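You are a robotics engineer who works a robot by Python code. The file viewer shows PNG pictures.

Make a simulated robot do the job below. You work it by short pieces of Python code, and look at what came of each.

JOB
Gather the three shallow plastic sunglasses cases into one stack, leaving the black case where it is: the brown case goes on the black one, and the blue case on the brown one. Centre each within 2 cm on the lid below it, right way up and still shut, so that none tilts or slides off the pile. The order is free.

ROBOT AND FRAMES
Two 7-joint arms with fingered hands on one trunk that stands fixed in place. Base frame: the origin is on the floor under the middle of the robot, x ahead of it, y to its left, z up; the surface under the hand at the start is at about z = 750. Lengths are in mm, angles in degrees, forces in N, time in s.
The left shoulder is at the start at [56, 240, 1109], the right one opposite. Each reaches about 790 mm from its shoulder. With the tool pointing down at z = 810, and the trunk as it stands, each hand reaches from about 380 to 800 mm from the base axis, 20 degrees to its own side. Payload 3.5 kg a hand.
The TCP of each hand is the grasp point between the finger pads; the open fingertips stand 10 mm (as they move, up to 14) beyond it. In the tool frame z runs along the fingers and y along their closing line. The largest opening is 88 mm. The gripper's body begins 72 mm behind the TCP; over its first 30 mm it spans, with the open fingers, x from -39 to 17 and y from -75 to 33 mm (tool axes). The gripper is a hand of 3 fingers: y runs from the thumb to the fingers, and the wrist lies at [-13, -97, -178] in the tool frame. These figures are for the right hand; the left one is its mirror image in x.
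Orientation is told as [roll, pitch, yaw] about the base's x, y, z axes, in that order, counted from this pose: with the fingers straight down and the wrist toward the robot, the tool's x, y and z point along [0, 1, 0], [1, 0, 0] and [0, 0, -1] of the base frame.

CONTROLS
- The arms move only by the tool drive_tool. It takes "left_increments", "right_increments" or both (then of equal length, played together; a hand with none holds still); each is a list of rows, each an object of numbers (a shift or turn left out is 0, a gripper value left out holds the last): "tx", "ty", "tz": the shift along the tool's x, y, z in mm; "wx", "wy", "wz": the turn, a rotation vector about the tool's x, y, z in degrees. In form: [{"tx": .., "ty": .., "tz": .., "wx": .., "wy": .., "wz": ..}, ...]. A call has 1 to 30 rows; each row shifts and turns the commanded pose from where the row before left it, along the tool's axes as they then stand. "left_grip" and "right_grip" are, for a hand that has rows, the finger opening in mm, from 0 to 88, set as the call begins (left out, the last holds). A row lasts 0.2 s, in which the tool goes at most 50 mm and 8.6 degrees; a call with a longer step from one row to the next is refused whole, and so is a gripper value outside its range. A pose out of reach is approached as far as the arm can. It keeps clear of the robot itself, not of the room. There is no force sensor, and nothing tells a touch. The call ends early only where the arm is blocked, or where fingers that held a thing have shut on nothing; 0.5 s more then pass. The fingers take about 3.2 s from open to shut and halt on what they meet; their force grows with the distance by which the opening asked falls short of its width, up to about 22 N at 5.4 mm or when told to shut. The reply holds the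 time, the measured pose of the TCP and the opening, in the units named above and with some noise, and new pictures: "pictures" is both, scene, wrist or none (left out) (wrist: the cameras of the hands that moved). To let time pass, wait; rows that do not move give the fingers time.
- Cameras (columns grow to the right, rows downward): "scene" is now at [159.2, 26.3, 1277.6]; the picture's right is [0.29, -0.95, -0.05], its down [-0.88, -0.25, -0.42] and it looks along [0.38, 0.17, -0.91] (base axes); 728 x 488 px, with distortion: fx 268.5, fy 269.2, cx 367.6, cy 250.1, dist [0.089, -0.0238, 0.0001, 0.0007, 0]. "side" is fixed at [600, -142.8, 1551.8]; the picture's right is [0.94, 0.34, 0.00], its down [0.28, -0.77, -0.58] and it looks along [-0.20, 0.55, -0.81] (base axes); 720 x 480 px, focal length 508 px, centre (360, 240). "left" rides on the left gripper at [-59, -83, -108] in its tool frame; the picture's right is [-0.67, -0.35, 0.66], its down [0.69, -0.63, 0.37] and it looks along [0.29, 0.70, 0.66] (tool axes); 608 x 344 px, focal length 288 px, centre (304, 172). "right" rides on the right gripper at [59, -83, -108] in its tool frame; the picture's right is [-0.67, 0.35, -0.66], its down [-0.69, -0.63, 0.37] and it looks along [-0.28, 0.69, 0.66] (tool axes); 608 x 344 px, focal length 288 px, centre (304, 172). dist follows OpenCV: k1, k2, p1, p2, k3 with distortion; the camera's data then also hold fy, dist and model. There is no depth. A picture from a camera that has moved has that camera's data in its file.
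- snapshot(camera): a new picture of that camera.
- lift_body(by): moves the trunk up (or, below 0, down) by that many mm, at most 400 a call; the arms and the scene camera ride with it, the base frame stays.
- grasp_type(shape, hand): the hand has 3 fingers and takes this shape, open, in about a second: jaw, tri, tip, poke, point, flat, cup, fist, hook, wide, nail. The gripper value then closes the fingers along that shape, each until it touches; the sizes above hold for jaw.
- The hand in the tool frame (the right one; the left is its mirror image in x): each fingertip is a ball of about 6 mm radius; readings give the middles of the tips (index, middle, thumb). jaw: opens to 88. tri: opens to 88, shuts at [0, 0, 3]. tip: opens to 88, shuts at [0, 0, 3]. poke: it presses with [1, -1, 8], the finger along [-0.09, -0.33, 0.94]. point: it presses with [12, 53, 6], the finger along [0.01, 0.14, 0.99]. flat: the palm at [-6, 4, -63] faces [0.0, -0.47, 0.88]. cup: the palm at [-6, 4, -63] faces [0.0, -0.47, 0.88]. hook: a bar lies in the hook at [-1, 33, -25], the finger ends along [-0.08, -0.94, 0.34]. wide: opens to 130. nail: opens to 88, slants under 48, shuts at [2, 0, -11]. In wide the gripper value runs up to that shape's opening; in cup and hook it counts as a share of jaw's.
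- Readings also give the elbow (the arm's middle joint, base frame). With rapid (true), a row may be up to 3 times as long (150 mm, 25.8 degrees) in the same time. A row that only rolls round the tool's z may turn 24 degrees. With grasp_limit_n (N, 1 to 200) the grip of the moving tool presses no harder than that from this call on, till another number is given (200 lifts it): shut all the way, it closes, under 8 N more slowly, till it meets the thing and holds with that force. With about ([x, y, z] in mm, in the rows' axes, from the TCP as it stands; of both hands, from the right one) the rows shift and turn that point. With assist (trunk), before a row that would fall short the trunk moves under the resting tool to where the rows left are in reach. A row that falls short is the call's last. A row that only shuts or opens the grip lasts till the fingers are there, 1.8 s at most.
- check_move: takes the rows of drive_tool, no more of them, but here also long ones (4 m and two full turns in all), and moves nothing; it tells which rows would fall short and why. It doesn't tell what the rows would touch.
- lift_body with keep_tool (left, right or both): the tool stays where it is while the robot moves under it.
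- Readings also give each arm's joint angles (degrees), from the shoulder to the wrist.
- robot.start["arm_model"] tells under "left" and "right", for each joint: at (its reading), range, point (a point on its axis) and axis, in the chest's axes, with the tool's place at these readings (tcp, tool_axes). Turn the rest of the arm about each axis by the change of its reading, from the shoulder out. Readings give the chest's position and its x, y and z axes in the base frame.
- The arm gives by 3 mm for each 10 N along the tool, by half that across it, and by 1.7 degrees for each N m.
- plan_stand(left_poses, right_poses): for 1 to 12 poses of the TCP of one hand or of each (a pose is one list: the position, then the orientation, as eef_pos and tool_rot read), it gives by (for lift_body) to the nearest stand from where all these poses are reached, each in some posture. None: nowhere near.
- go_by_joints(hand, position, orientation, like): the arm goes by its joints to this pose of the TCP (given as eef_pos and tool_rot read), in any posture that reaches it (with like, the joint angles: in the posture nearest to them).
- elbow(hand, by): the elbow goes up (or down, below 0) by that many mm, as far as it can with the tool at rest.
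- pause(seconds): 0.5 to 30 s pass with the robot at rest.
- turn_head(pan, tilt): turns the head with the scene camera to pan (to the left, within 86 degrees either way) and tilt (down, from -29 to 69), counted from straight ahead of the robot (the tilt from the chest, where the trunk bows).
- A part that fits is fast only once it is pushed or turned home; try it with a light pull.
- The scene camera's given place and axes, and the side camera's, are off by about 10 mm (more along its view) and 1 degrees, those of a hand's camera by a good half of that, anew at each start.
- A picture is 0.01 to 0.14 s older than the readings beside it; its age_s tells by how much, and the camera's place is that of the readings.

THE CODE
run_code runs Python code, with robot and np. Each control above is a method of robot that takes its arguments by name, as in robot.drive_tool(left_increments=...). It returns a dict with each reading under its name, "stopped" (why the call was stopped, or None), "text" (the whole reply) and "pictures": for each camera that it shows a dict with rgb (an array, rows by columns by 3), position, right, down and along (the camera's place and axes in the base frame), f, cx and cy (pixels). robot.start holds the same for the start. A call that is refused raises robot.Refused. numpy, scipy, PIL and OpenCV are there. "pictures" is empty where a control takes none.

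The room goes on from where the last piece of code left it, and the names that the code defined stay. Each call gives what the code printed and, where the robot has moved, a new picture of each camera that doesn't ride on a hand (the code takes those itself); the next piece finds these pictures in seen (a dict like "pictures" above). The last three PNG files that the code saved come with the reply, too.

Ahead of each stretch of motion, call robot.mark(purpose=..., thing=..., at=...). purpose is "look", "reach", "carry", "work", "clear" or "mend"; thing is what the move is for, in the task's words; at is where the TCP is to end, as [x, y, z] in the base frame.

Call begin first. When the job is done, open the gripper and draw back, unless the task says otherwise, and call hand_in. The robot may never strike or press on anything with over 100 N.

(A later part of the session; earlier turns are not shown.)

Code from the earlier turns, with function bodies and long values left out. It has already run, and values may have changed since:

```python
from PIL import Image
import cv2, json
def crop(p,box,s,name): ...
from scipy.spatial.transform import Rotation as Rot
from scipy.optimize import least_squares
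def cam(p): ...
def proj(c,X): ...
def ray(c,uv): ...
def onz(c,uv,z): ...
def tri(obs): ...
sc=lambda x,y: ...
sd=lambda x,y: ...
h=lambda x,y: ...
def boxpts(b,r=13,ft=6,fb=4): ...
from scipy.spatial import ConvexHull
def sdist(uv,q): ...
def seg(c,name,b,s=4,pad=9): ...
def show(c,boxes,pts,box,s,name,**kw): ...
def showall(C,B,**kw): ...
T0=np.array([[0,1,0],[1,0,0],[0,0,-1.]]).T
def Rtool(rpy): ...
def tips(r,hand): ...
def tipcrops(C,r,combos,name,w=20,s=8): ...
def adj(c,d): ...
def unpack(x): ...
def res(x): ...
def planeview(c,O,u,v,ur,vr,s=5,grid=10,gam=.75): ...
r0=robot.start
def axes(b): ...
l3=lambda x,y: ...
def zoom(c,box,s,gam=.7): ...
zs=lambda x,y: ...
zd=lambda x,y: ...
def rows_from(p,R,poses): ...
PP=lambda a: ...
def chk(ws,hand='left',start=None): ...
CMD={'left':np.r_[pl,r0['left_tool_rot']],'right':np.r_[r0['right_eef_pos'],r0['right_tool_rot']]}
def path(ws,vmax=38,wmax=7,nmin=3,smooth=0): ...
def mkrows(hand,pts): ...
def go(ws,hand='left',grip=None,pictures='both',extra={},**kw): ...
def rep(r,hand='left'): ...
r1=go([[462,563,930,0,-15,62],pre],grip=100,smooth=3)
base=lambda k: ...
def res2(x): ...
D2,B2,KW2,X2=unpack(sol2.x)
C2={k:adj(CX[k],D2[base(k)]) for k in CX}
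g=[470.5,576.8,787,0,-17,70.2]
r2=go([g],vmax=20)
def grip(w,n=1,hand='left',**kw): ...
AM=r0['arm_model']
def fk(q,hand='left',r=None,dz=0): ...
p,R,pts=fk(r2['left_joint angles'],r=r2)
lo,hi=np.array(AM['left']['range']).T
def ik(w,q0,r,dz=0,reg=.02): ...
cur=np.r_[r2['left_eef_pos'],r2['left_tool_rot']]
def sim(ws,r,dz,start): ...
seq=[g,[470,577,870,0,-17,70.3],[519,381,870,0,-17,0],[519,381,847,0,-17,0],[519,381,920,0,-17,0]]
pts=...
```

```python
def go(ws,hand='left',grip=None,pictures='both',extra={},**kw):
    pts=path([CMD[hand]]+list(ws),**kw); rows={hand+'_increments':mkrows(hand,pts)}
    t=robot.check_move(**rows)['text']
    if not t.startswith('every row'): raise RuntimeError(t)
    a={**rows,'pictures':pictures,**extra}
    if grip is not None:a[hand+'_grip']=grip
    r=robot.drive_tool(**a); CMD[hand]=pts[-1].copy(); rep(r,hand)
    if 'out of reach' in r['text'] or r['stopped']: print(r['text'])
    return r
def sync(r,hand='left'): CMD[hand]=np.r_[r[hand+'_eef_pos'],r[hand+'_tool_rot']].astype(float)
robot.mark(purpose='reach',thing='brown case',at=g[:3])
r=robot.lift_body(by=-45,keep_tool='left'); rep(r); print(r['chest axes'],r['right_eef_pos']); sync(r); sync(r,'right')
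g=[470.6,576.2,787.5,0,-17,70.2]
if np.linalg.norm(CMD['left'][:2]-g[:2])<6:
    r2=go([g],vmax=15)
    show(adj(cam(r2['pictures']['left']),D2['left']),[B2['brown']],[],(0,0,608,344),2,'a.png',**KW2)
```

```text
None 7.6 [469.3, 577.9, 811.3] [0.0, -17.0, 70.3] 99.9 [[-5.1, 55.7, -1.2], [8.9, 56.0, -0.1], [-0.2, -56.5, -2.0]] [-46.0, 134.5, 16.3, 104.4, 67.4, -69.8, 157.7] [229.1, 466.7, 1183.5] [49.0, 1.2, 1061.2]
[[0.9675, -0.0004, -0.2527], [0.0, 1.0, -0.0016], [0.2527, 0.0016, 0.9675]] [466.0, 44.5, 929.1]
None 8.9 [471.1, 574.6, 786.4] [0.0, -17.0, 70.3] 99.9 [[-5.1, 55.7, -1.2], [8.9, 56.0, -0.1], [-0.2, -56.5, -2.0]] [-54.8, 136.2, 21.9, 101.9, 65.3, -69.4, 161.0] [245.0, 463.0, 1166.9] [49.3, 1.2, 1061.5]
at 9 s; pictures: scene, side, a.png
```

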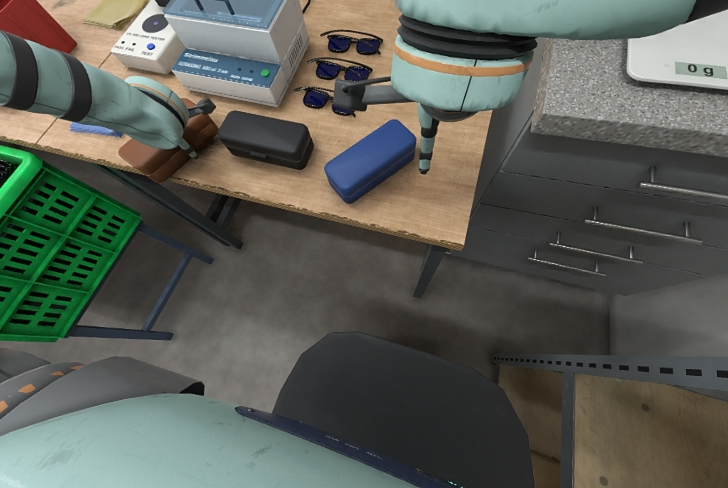

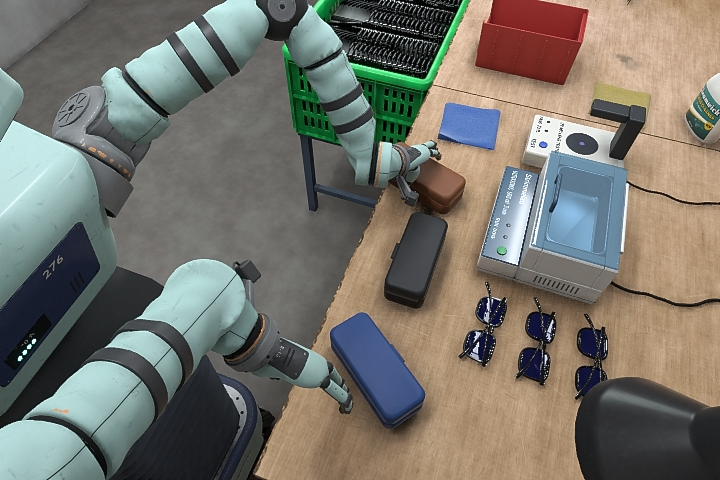

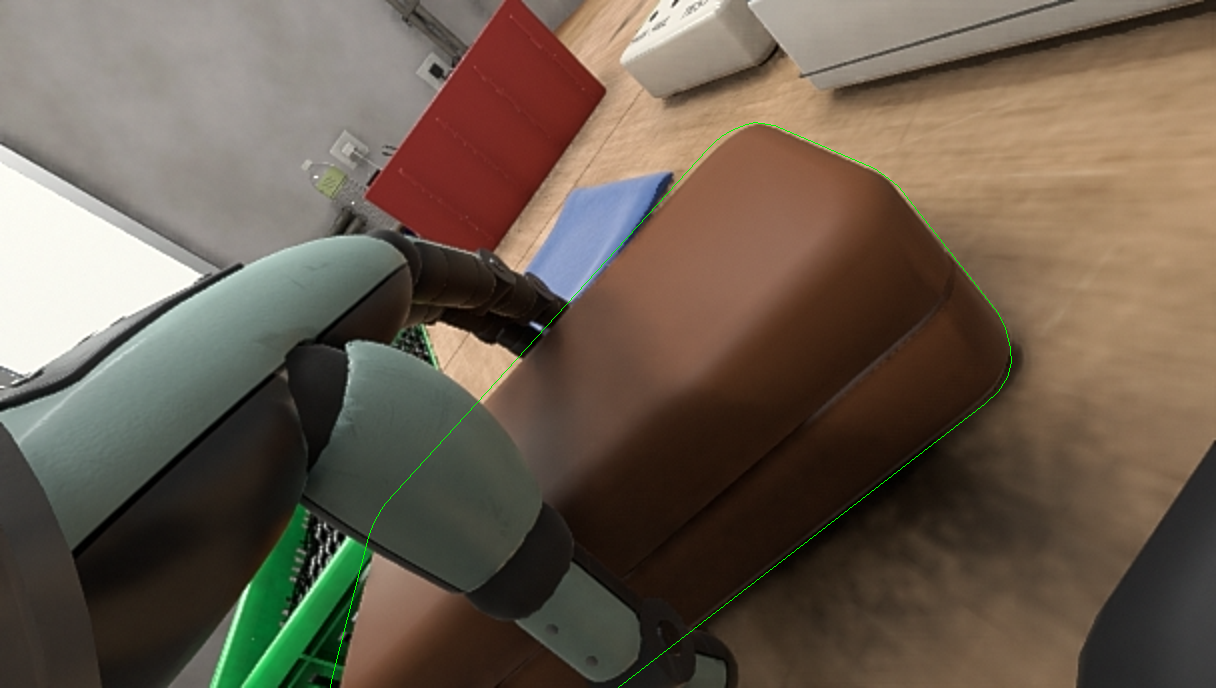

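```python
sync(r2)
r3=grip(60,grasp_limit_n=14)
def wrist(r,boxes,name): show(adj(cam(r['pictures']['left']),D2['left']),boxes,[],(0,0,608,344),2,name,**KW2)
wrist(r3,[B2['brown']],'a.png')
```

```text
None 10.4 [470.8, 574.1, 786.3] [0.1, -16.8, 70.2] 70.2 [[-5.8, 39.2, 3.2], [9.4, 38.8, 3.5], [0.3, -46.1, 2.0]] [-54.7, 136.1, 21.9, 101.7, 65.5, -69.1, 160.4] [242.2, 463.9, 1164.7] [48.6, 0.3, 1060.6]
at 10 s; pictures: scene, side, a.png
```

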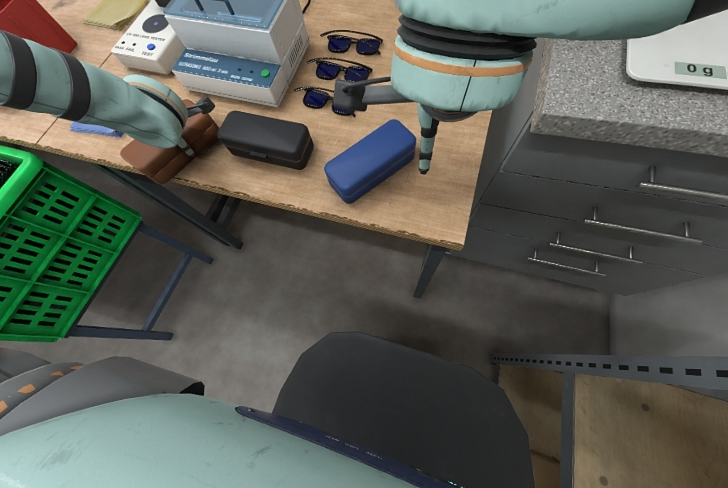

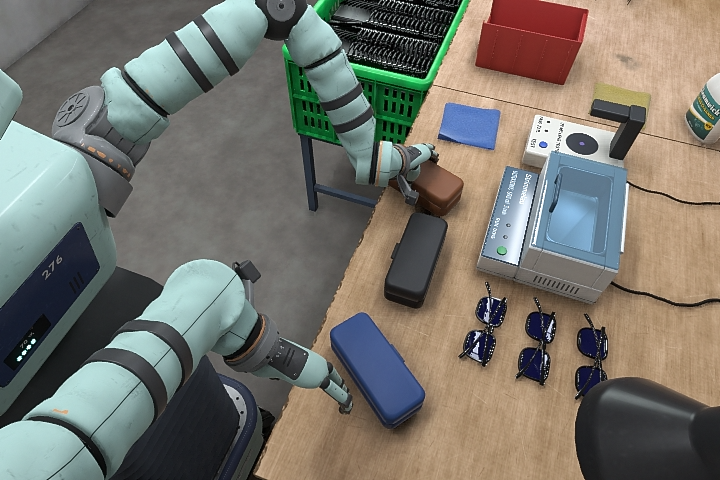

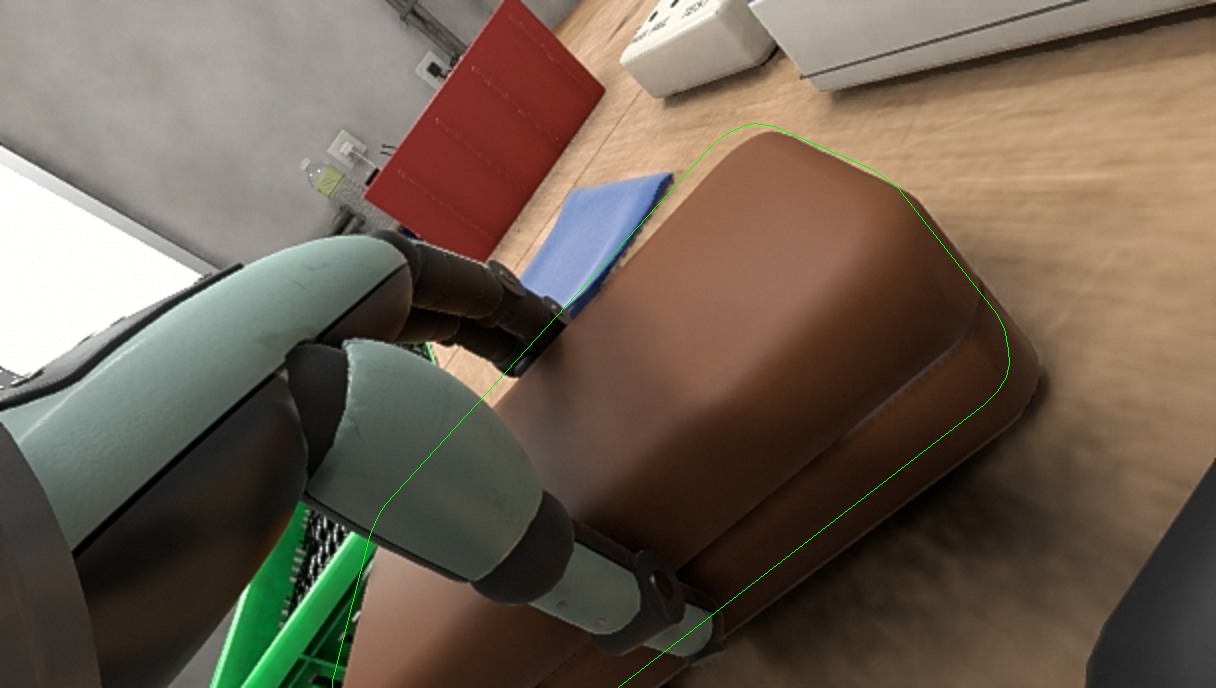

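```python
robot.mark(purpose='carry',thing='brown case',at=[522,379.5,846])
r4=go([CMD['left']+[0,0,25,0,0,0]],vmax=12)
b=np.array(B2['brown']); b[5:]+=25
wrist(r4,[b],'a.png')
Image.fromarray(zoom(cam(seen['side']),(360,110,480,240),6)).save('b.png')
Image.fromarray(zoom(cam(seen['scene']),(100,80,240,200),6)).save('c.png')
```

```text
None 11.7 [470.6, 573.7, 810.3] [0.0, -17.0, 70.4] 71.0 [[-5.3, 40.7, 2.9], [9.4, 38.8, 3.5], [0.3, -46.1, 2.0]] [-48.2, 132.5, 20.5, 104.3, 67.7, -72.3, 156.7] [226.0, 473.5, 1176.9] [48.7, 1.7, 1061.8]
at 12 s; pictures: scene, side, a.png, b.png, c.png
```

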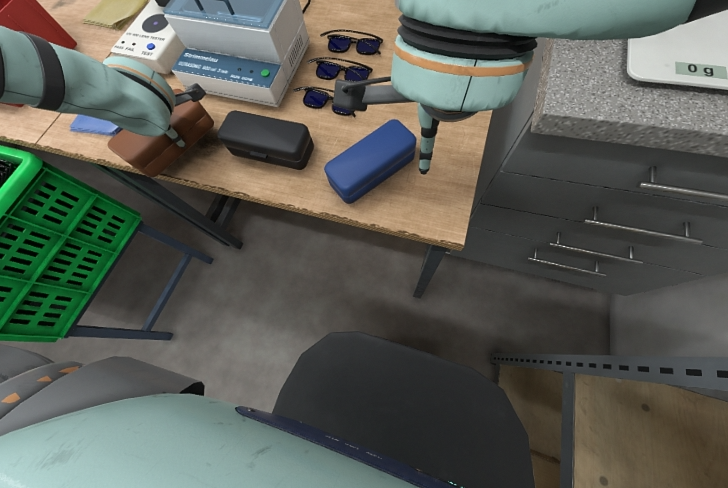

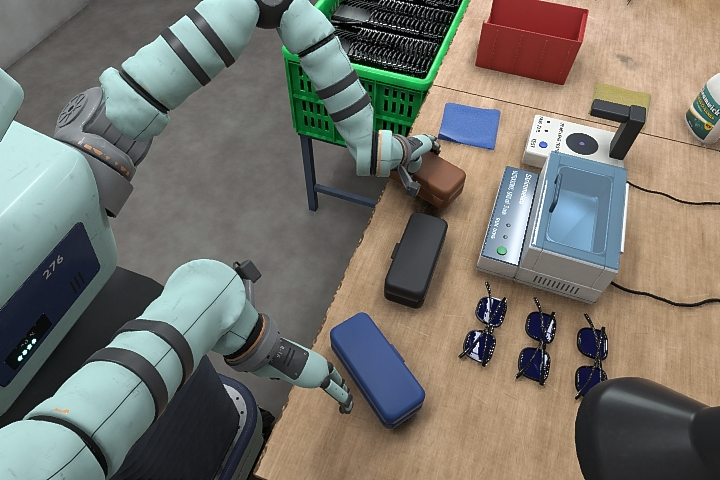

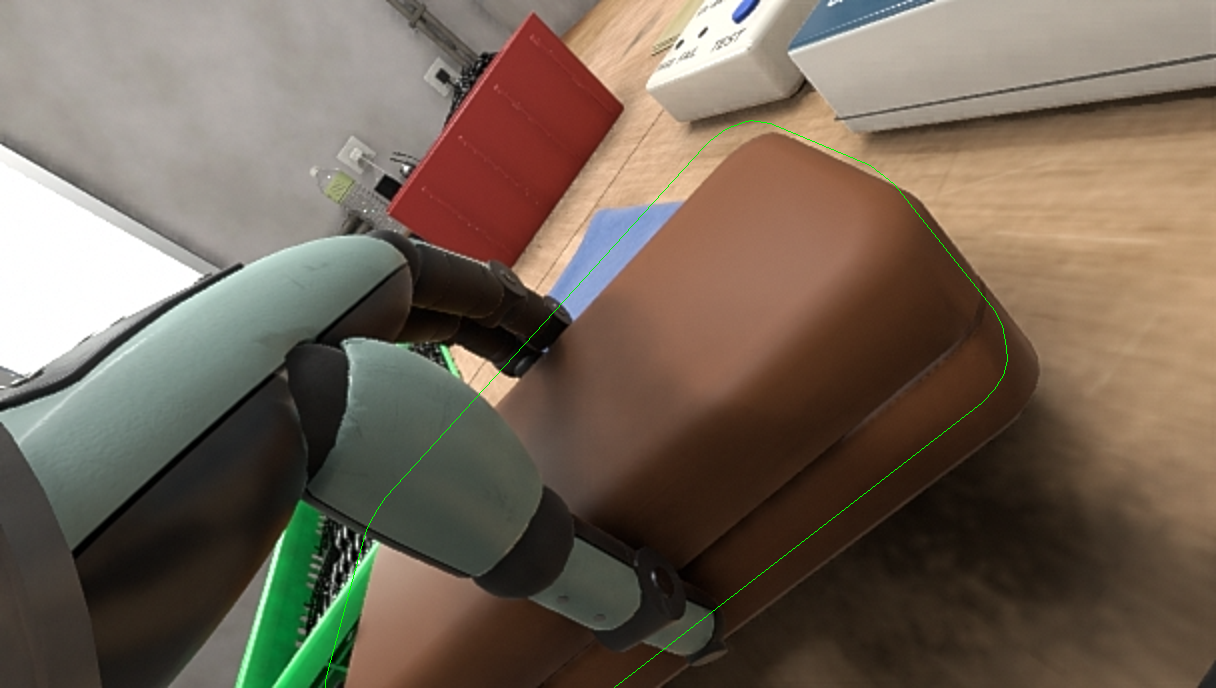

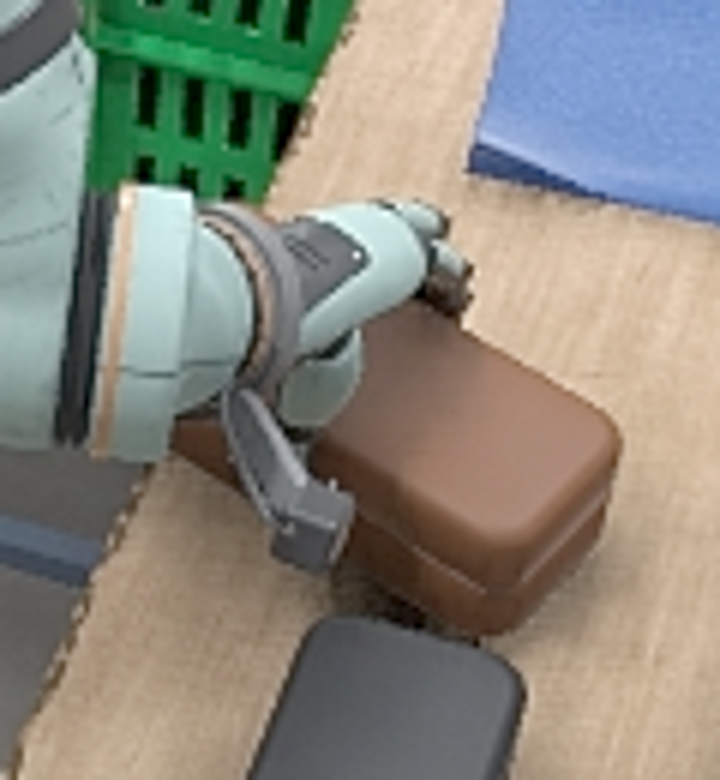

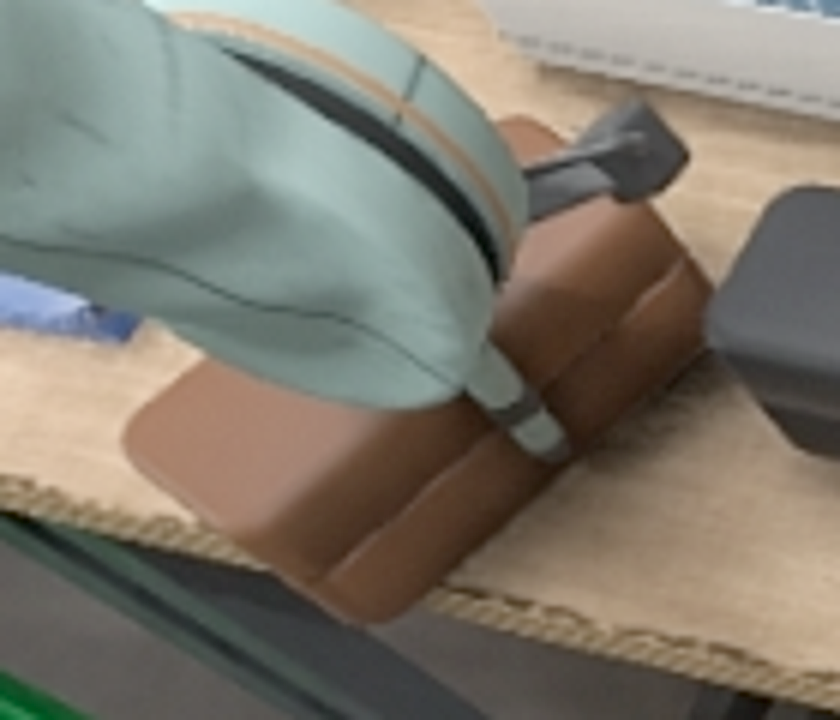

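```python
c=CMD['left'].copy()
ws=[[c[0],c[1],882,0,-17,68],[510,425,886,0,-17,12],[522.5,380,874,0,-17,1.2],[522.5,380,862,0,-17,1.2]]
print(path([c]+ws,vmax=28,wmax=6,smooth=3))
r5=go(ws,vmax=28,wmax=6,smooth=3)
wrist(r5,[B2['black']],'a.png')
Image.fromarray(zoom(cam(robot.snapshot(camera='side')['pictures']['side']),(350,160,480,320),6)).save('b.png')
Image.fromarray(zoom(cam(r5['pictures']['scene']),(170,40,330,190),6)).save('c.png')
```

```text
[[471.1 574.6 820.1   0.  -17.   70. ]
 [471.1 574.6 837.5   0.  -17.   69.5]
 [472.6 568.7 862.4   0.  -17.   66.4]
 [476.2 554.8 874.2   0.  -17.   60.9]
 [480.  540.3 879.4   0.  -17.   55.3]
 [483.8 525.6 882.2   0.  -17.   49.7]
 [487.7 510.8 883.6   0.  -17.   44.1]
 [491.6 495.9 884.1   0.  -17.   38.5]
 [495.5 480.8 884.4   0.  -17.   32.9]
 [499.5 465.5 884.5   0.  -17.   27.4]
 [503.6 449.9 884.4   0.  -17.   21.8]
 [507.8 433.8 883.8   0.  -17.   16.2]
 [512.4 416.6 882.5   0.  -17.   10.6]
 [518.1 395.8 878.1   0.  -17.    5. ]
 [522.2 381.2 870.4   0.  -17.    1.5]
 [522.5 380.  862.    0.  -17.    1.2]]
None 15.4 [523.9, 378.0, 861.0] [-0.2, -17.2, 1.2] 72.3 [[-5.3, 40.7, 2.9], [8.8, 39.1, 4.1], [0.7, -45.9, 2.7]] [-31.3, 120.1, 21.1, 121.7, 27.8, -35.0, 112.5] [171.0, 504.2, 1173.5] [49.2, 2.4, 1061.1]
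at 15 s; pictures: scene, side, a.png, b.png, c.png
```

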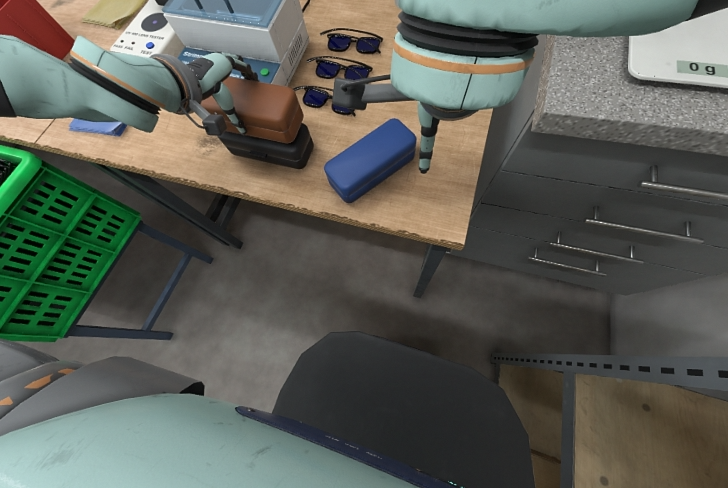

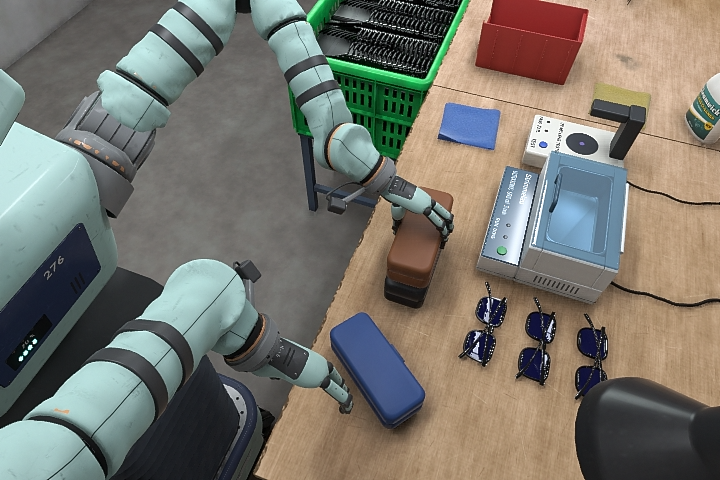

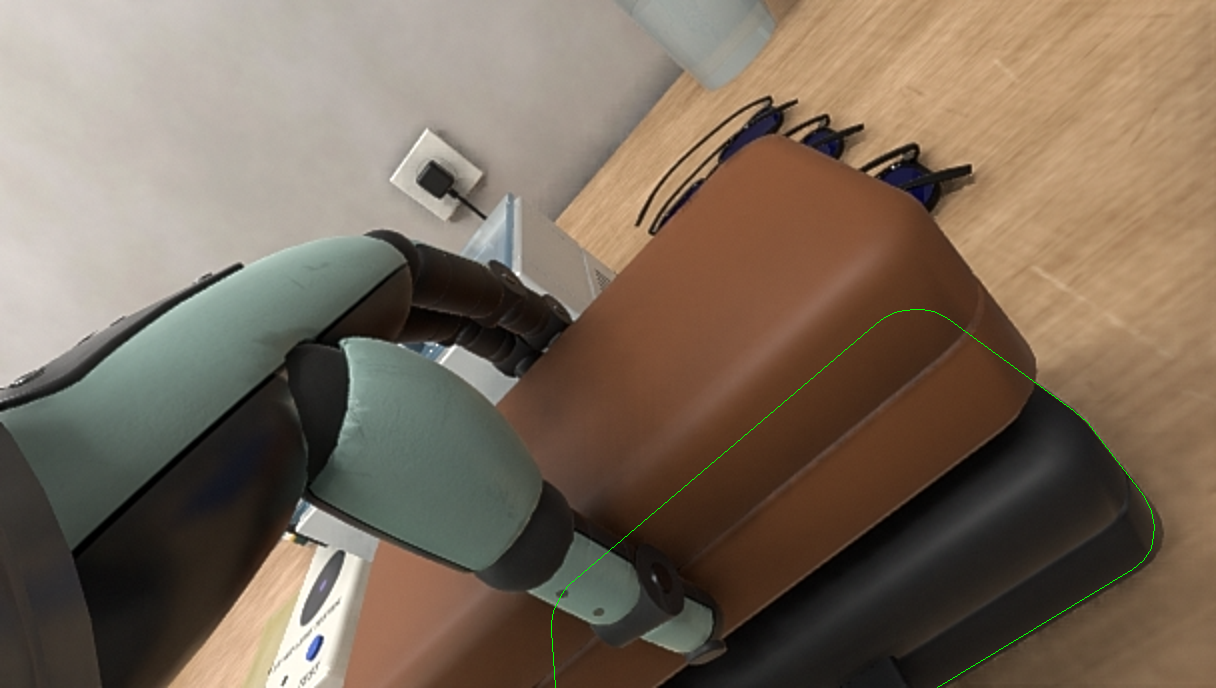

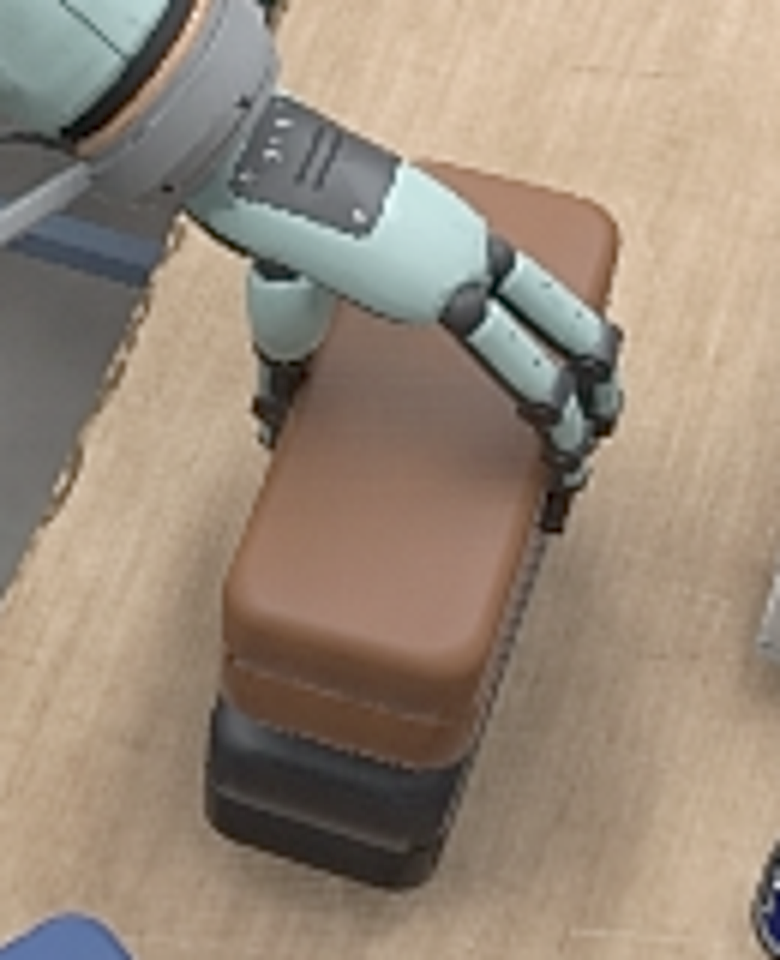

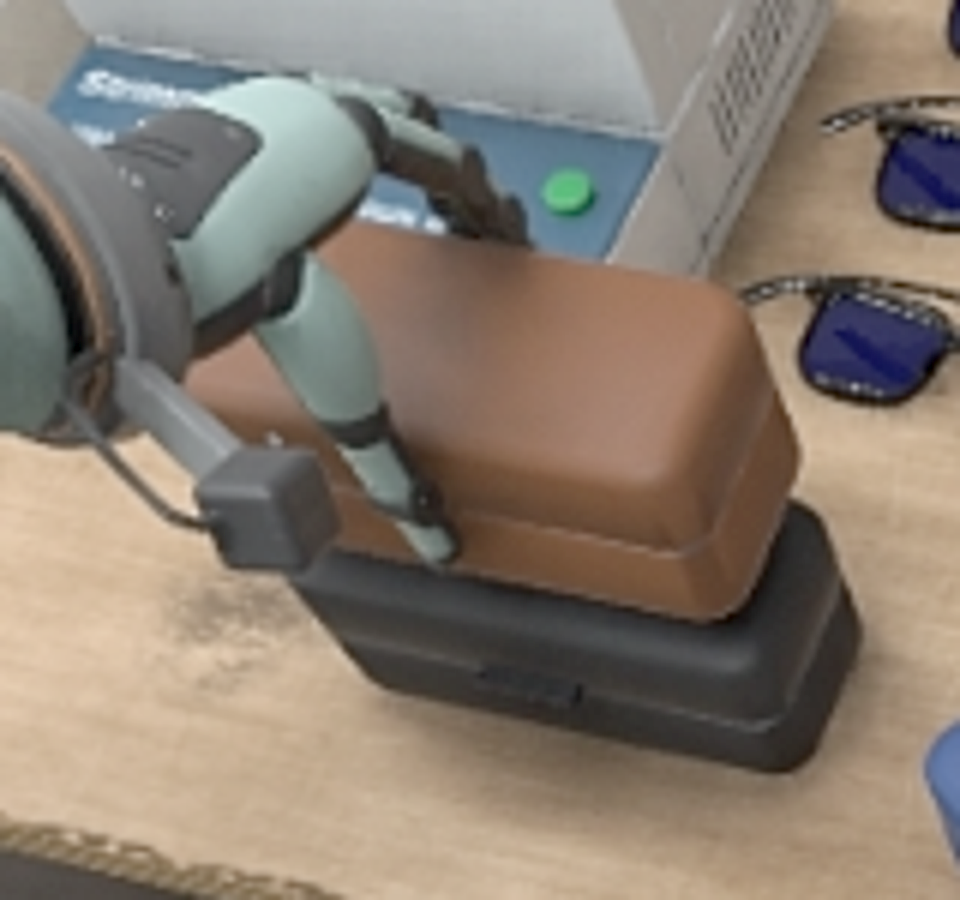

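```python
def A_(r,k): return adj(cam(r['pictures'][k]),D2[k])
def sweep(ca,cb,xr,yr):
    out=[]
    for z in range(744,762,2):
        X,Y=np.meshgrid(np.arange(*xr,.7),np.arange(*yr,.7)); Pn=np.c_[X.ravel(),Y.ravel(),np.full(X.size,z)]
        ims=[]
        for c in(ca,cb):
            uv=proj(c,Pn).astype(np.float32); im=cv2.remap(c['rgb'].mean(2).astype(np.float32),uv[:,0].reshape(X.shape),uv[:,1].reshape(X.shape),cv2.INTER_LINEAR)
            ims.append(cv2.GaussianBlur(im,(0,0),1.5)-cv2.GaussianBlur(im,(0,0),8))
        out.append((z,round(float(np.corrcoef(ims[0].ravel(),ims[1].ravel())[0,1]),2)))
    print(out)
sweep(A_(r1,'left'),A_(r2,'left'),(590,620),(490,540))
sweep(A_(r1,'left'),C2['side'],(580,620),(610,680))
sweep(A_(r5,'left'),C2['left'],(560,610),(190,260))
sweep(A_(r5,'left'),C2['side'],(560,610),(190,260))
sweep(C2['right'],C2['left'],(560,610),(190,260))
Lc,Wc,Hc=172.6,72.4,61
M0=boxpts([0,0,0,Lc,Wc,-Hc/2,Hc/2],**KW2)
def posed(x): return M0@(Rot.from_euler('xy',x[3:5],degrees=True)*Rot.from_euler('z',x[5],degrees=True)).as_matrix().T+x[:3]
from scipy.ndimage import map_coordinates
def edges(c,x,rng,name):
    uv=proj(c,posed(x)); hv=uv[ConvexHull(uv).vertices]; hv=np.vstack([hv,hv[:1]])
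    s=np.r_[0,np.cumsum(np.linalg.norm(np.diff(hv,axis=0),axis=1))]; t=np.linspace(0,s[-1],140,endpoint=False)
    f=lambda t:np.c_[np.interp(t%s[-1],s,hv[:,0]),np.interp(t%s[-1],s,hv[:,1])]
    p=f(t); d=f(t+.5)-f(t-.5); n=np.c_[d[:,1],-d[:,0]]; n/=np.linalg.norm(n,axis=1)[:,None]
    o=np.arange(-rng-2,rng+2.01,.25); out=[]; H,W=c['rgb'].shape[:2]; im=c['rgb'].astype(float)
    def isobj(v):
        R,G,B=v
        return dict(brown=(G/(R+1)<.76 and R-B>15),blue=(B-R>15),black=(R<100 and abs(R-B)<20))[name]
    for pi,ni in zip(p,n):
        q=pi+o[:,None]*ni
        if q.min()<0 or q[:,0].max()>W-1 or q[:,1].max()>H-1: continue
        v=np.array([map_coordinates(im[...,k],[q[:,1],q[:,0]],order=1) for k in range(3)]).T
        gr=np.linalg.norm(v[10:-6]-v[6:-10],axis=1); i=gr.argmax()+8
        if gr.max()>14 and isobj(v[i-8]) and not isobj(v[i+8]): out.append(q[i])
    return np.array(out).reshape(-1,2)
def fitpose(cs,x,name,free=(0,1,2,3,4,5),rngs=(6,3,2)):
    x=np.array(x,float); free=list(free)
    for rg in rngs:
        sc_=[c['K'][0,0]/np.linalg.norm(x[:3]-c['C']) for c in cs]
        E=[edges(c,x,max(2,rg*s),name) for c,s in zip(cs,sc_)]
        def f(y):
            z=x.copy(); z[free]=y; Pn=posed(z)
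            return np.concatenate([sdist(proj(c,Pn),e)/s for c,e,s in zip(cs,E,sc_) if len(e)])
        s_=least_squares(f,x[free],loss='cauchy',f_scale=1.); x[free]=s_.x
    print(name,x,[len(e) for e in E],round(float(np.median(abs(s_.fun))),2)); return x,E
def cams(r,ks=('left','scene','side')): return [A_(r,k) if k in r['pictures'] else A_(robot.snapshot(camera=k),k) for k in ks]
cs=cams(r5)
xb,E=fitpose(cs,[519,379,855,0,0,90],'brown')
xk,Ek=fitpose(cs,[519,379.4,780.5,0,0,90],'black',free=(0,1,5))
for c,e,ek,bx,s,nm in zip(cs,E,Ek,[(0,0,608,344),(170,40,330,190),(350,160,480,320)],(2,5,5),'abc'): show(c,[posed(xb),posed(xk)],[e,ek],bx,s,nm+'.png')
```

```text
[(744, -0.03), (746, -0.02), (748, -0.03), (750, -0.03), (752, -0.03), (754, -0.03), (756, -0.02), (758, -0.02), (760, -0.01)]
[(744, 0.16), (746, 0.21), (748, 0.26), (750, 0.35), (752, 0.45), (754, 0.49), (756, 0.46), (758, 0.4), (760, 0.35)]
[(744, 0.29), (746, 0.31), (748, 0.31), (750, 0.31), (752, 0.32), (754, 0.35), (756, 0.36), (758, 0.37), (760, 0.35)]
[(744, 0.08), (746, 0.06), (748, 0.07), (750, 0.12), (752, 0.26), (754, 0.34), (756, 0.18), (758, 0.05), (760, 0.02)]
[(744, -0.02), (746, 0.01), (748, 0.07), (750, 0.12), (752, 0.18), (754, 0.25), (756, 0.35), (758, 0.45), (760, 0.46)]
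brown [520.  378.2 852.    0.8  -3.5  90.9] [82, 89, 88] 0.81
black [517.9 377.8 780.5   0.    0.   90.7] [26, 87, 54] 0.56
at 15 s; pictures: a.png, b.png, c.png
```

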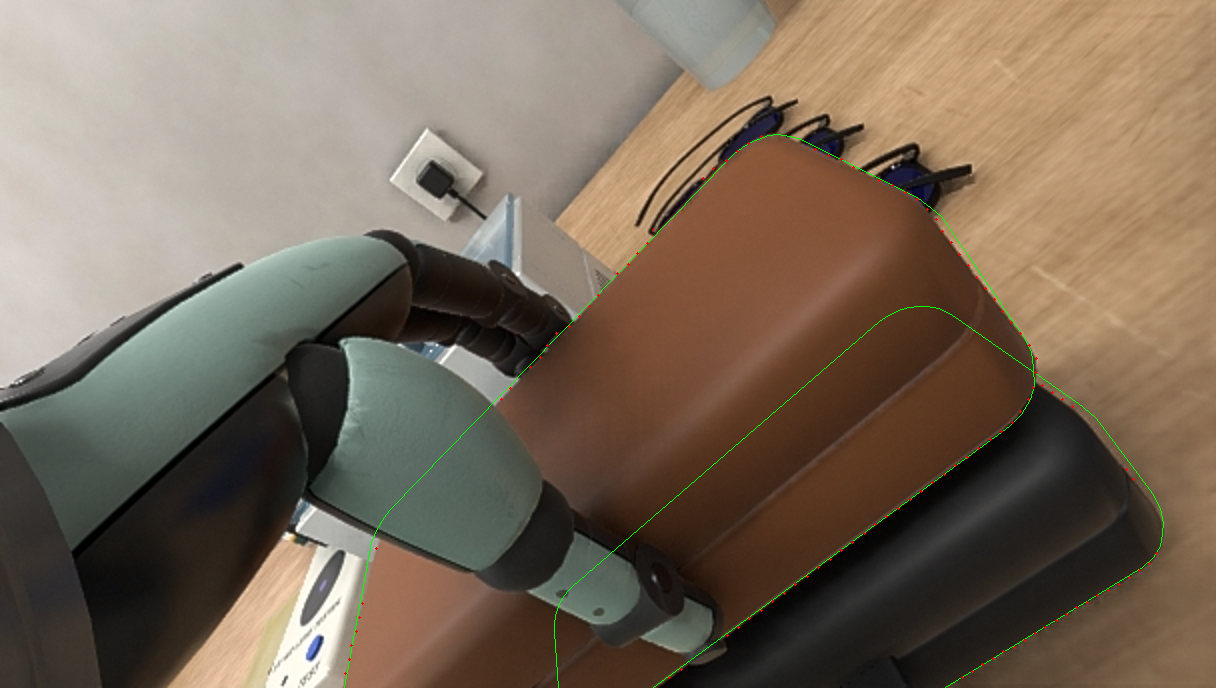

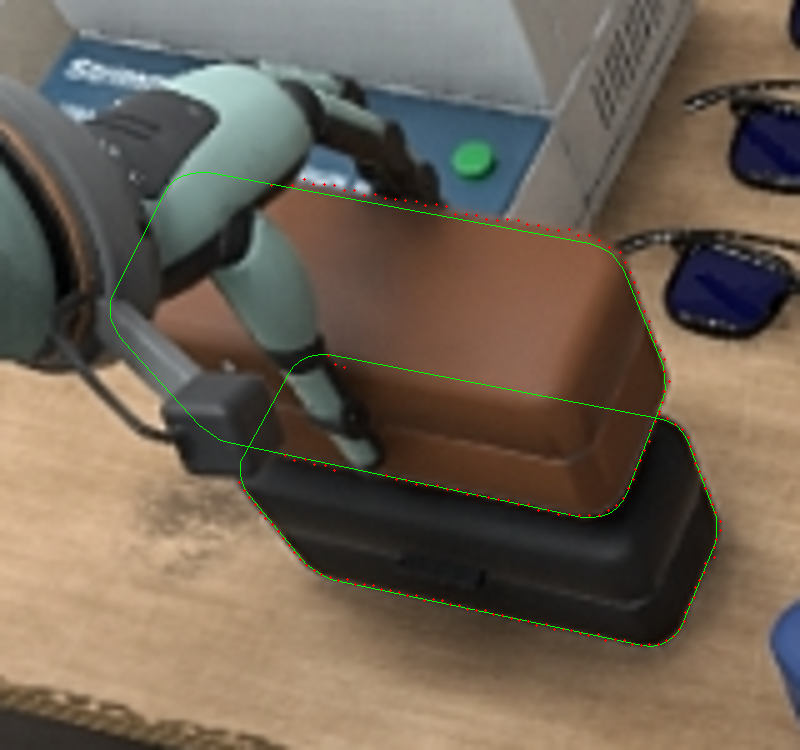

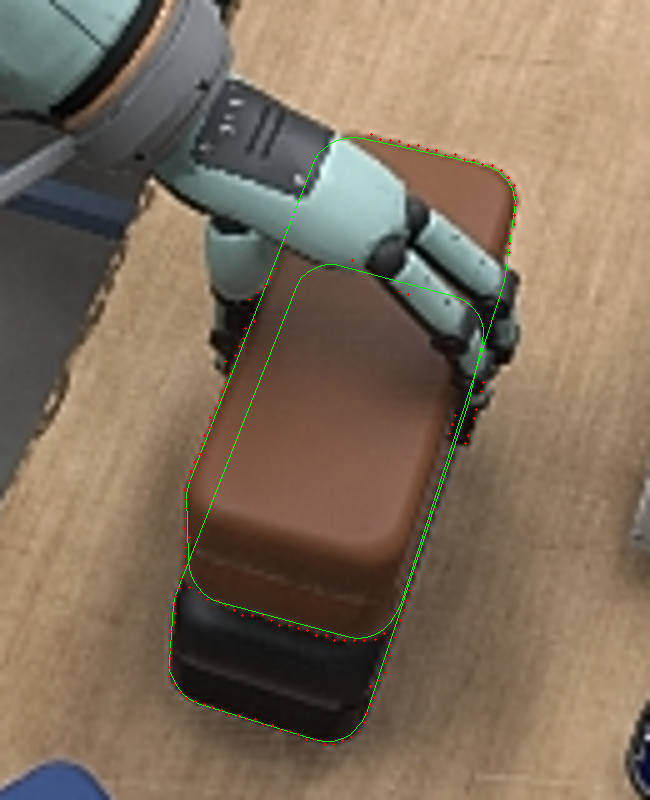

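```python
r6=go([CMD['left']+[-1.7,0,-18,0,0,-.4]],vmax=7)
cs=cams(r6)
xb,E=fitpose(cs,xb-[1.7,0,18,0,0,0],'brown')
xk,Ek=fitpose(cs,xk,'black',free=(0,1,5))
for c,e,ek,bx,s,nm in zip(cs,E,Ek,[(0,0,608,344),(170,40,330,190),(350,160,480,320)],(2,5,5),'abc'): show(c,[],[],bx,s,nm+'.png')
```

```text
None 16.7 [520.7, 379.4, 843.9] [-0.3, -17.0, 0.6] 72.3 [[-5.3, 40.7, 2.9], [8.8, 39.1, 4.1], [0.7, -45.9, 2.7]] [-38.7, 121.7, 24.6, 120.4, 20.0, -34.4, 119.4] [180.8, 500.7, 1167.5] [49.3, 1.1, 1059.6]
brown [517.6 378.6 836.3   1.7  -2.4  90. ] [76, 83, 103] 0.9
black [518.1 377.8 780.5   0.    0.   90.1] [34, 76, 70] 0.64
at 17 s; pictures: scene, side, a.png, b.png, c.png
```

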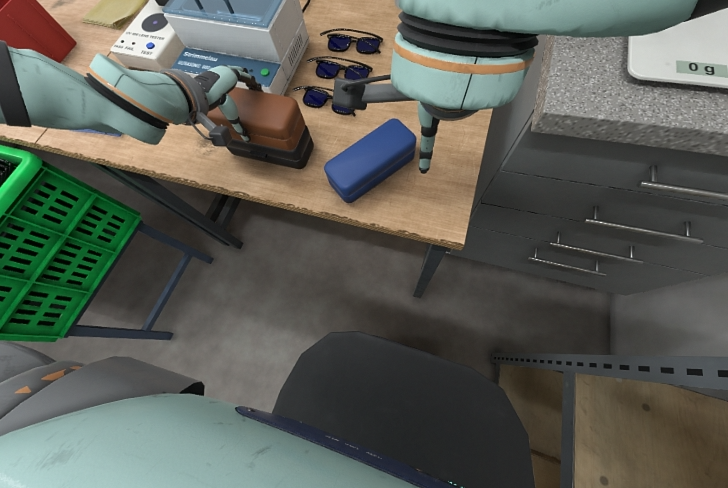

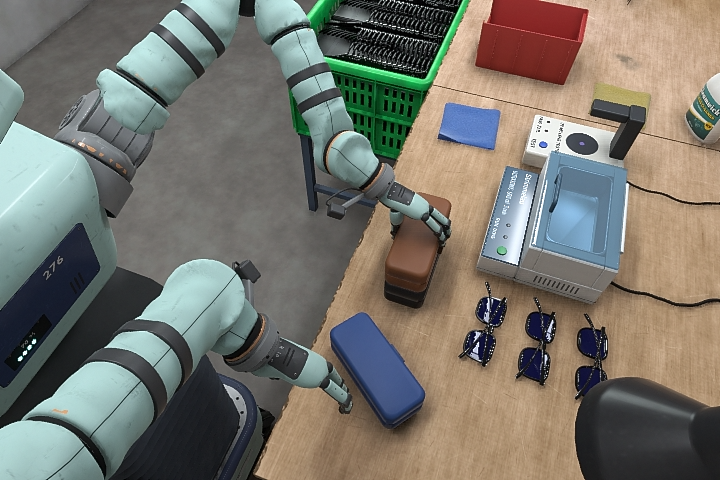

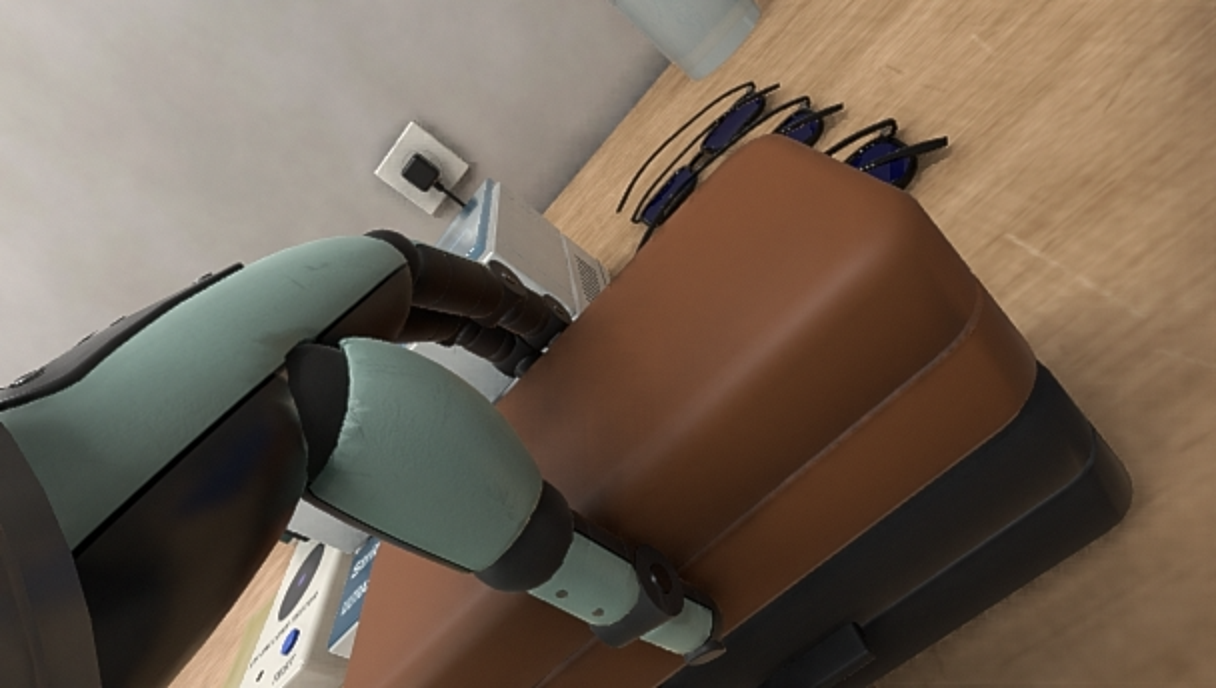

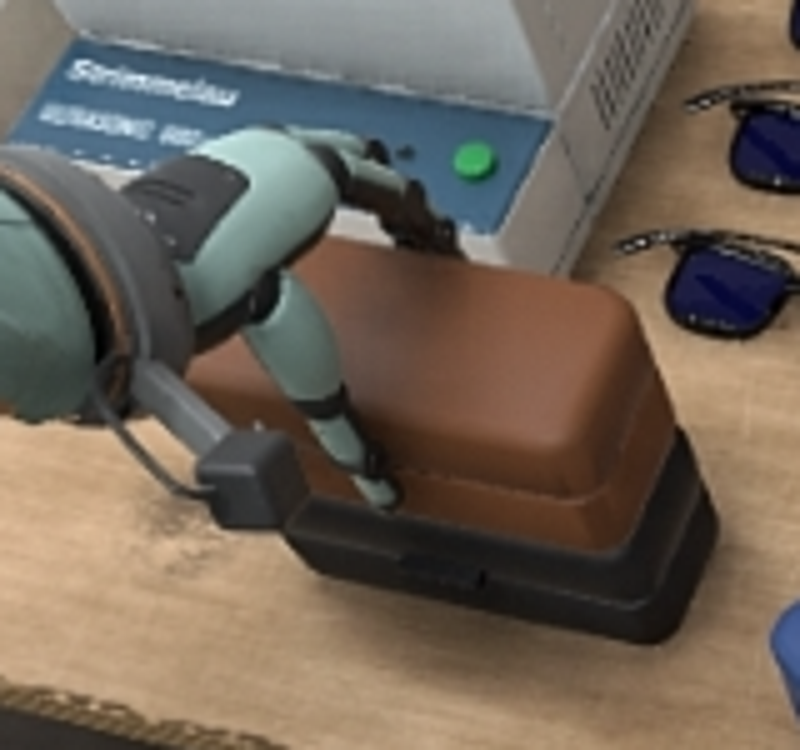

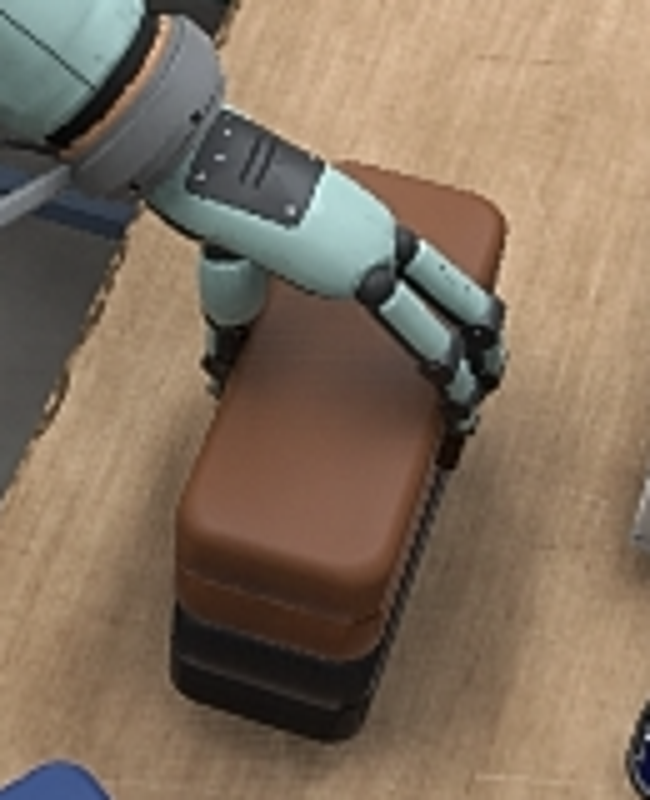

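```python
r6b=go([CMD['left']+[0,0,-2,0,0,0]],vmax=7,nmin=1)
robot.mark(purpose='clear',thing='brown case',at=[520,379,930])
r7=grip(104)
cs=cams(r7)
xb,E=fitpose(cs,xb,'brown')
xk,Ek=fitpose(cs,xk,'black',free=(0,1,5))
for c,e,ek,bx,s,nm in zip(cs,E,Ek,[(0,0,608,344),(170,40,330,190),(350,160,480,320)],(2,5,5),'abc'): show(c,[],[],bx,s,nm+'.png')
```

```text
None 17.2 [520.5, 379.1, 843.4] [-0.3, -17.0, 0.6] 72.5 [[-5.3, 40.7, 2.9], [8.8, 39.1, 4.1], [0.7, -45.9, 2.7]] [-38.9, 121.8, 24.7, 120.4, 19.9, -34.4, 119.5] [180.0, 497.6, 1168.6] [49.1, 0.9, 1059.6]
None 18.7 [520.1, 379.2, 841.2] [-0.3, -17.1, 0.7] 105.4 [[-5.2, 58.2, -3.1], [10.2, 58.0, -0.9], [-0.9, -58.0, -3.1]] [-39.8, 121.8, 25.2, 120.4, 18.9, -34.7, 120.5] [183.1, 497.9, 1169.5] [49.8, 1.2, 1059.4]
brown [516.4 378.2 836.1   1.5  -0.9  90.3] [54, 82, 109] 0.78
black [518.2 377.4 780.5   0.    0.   90.3] [24, 75, 75] 0.55
at 19 s; pictures: scene, side, a.png, b.png, c.png
```

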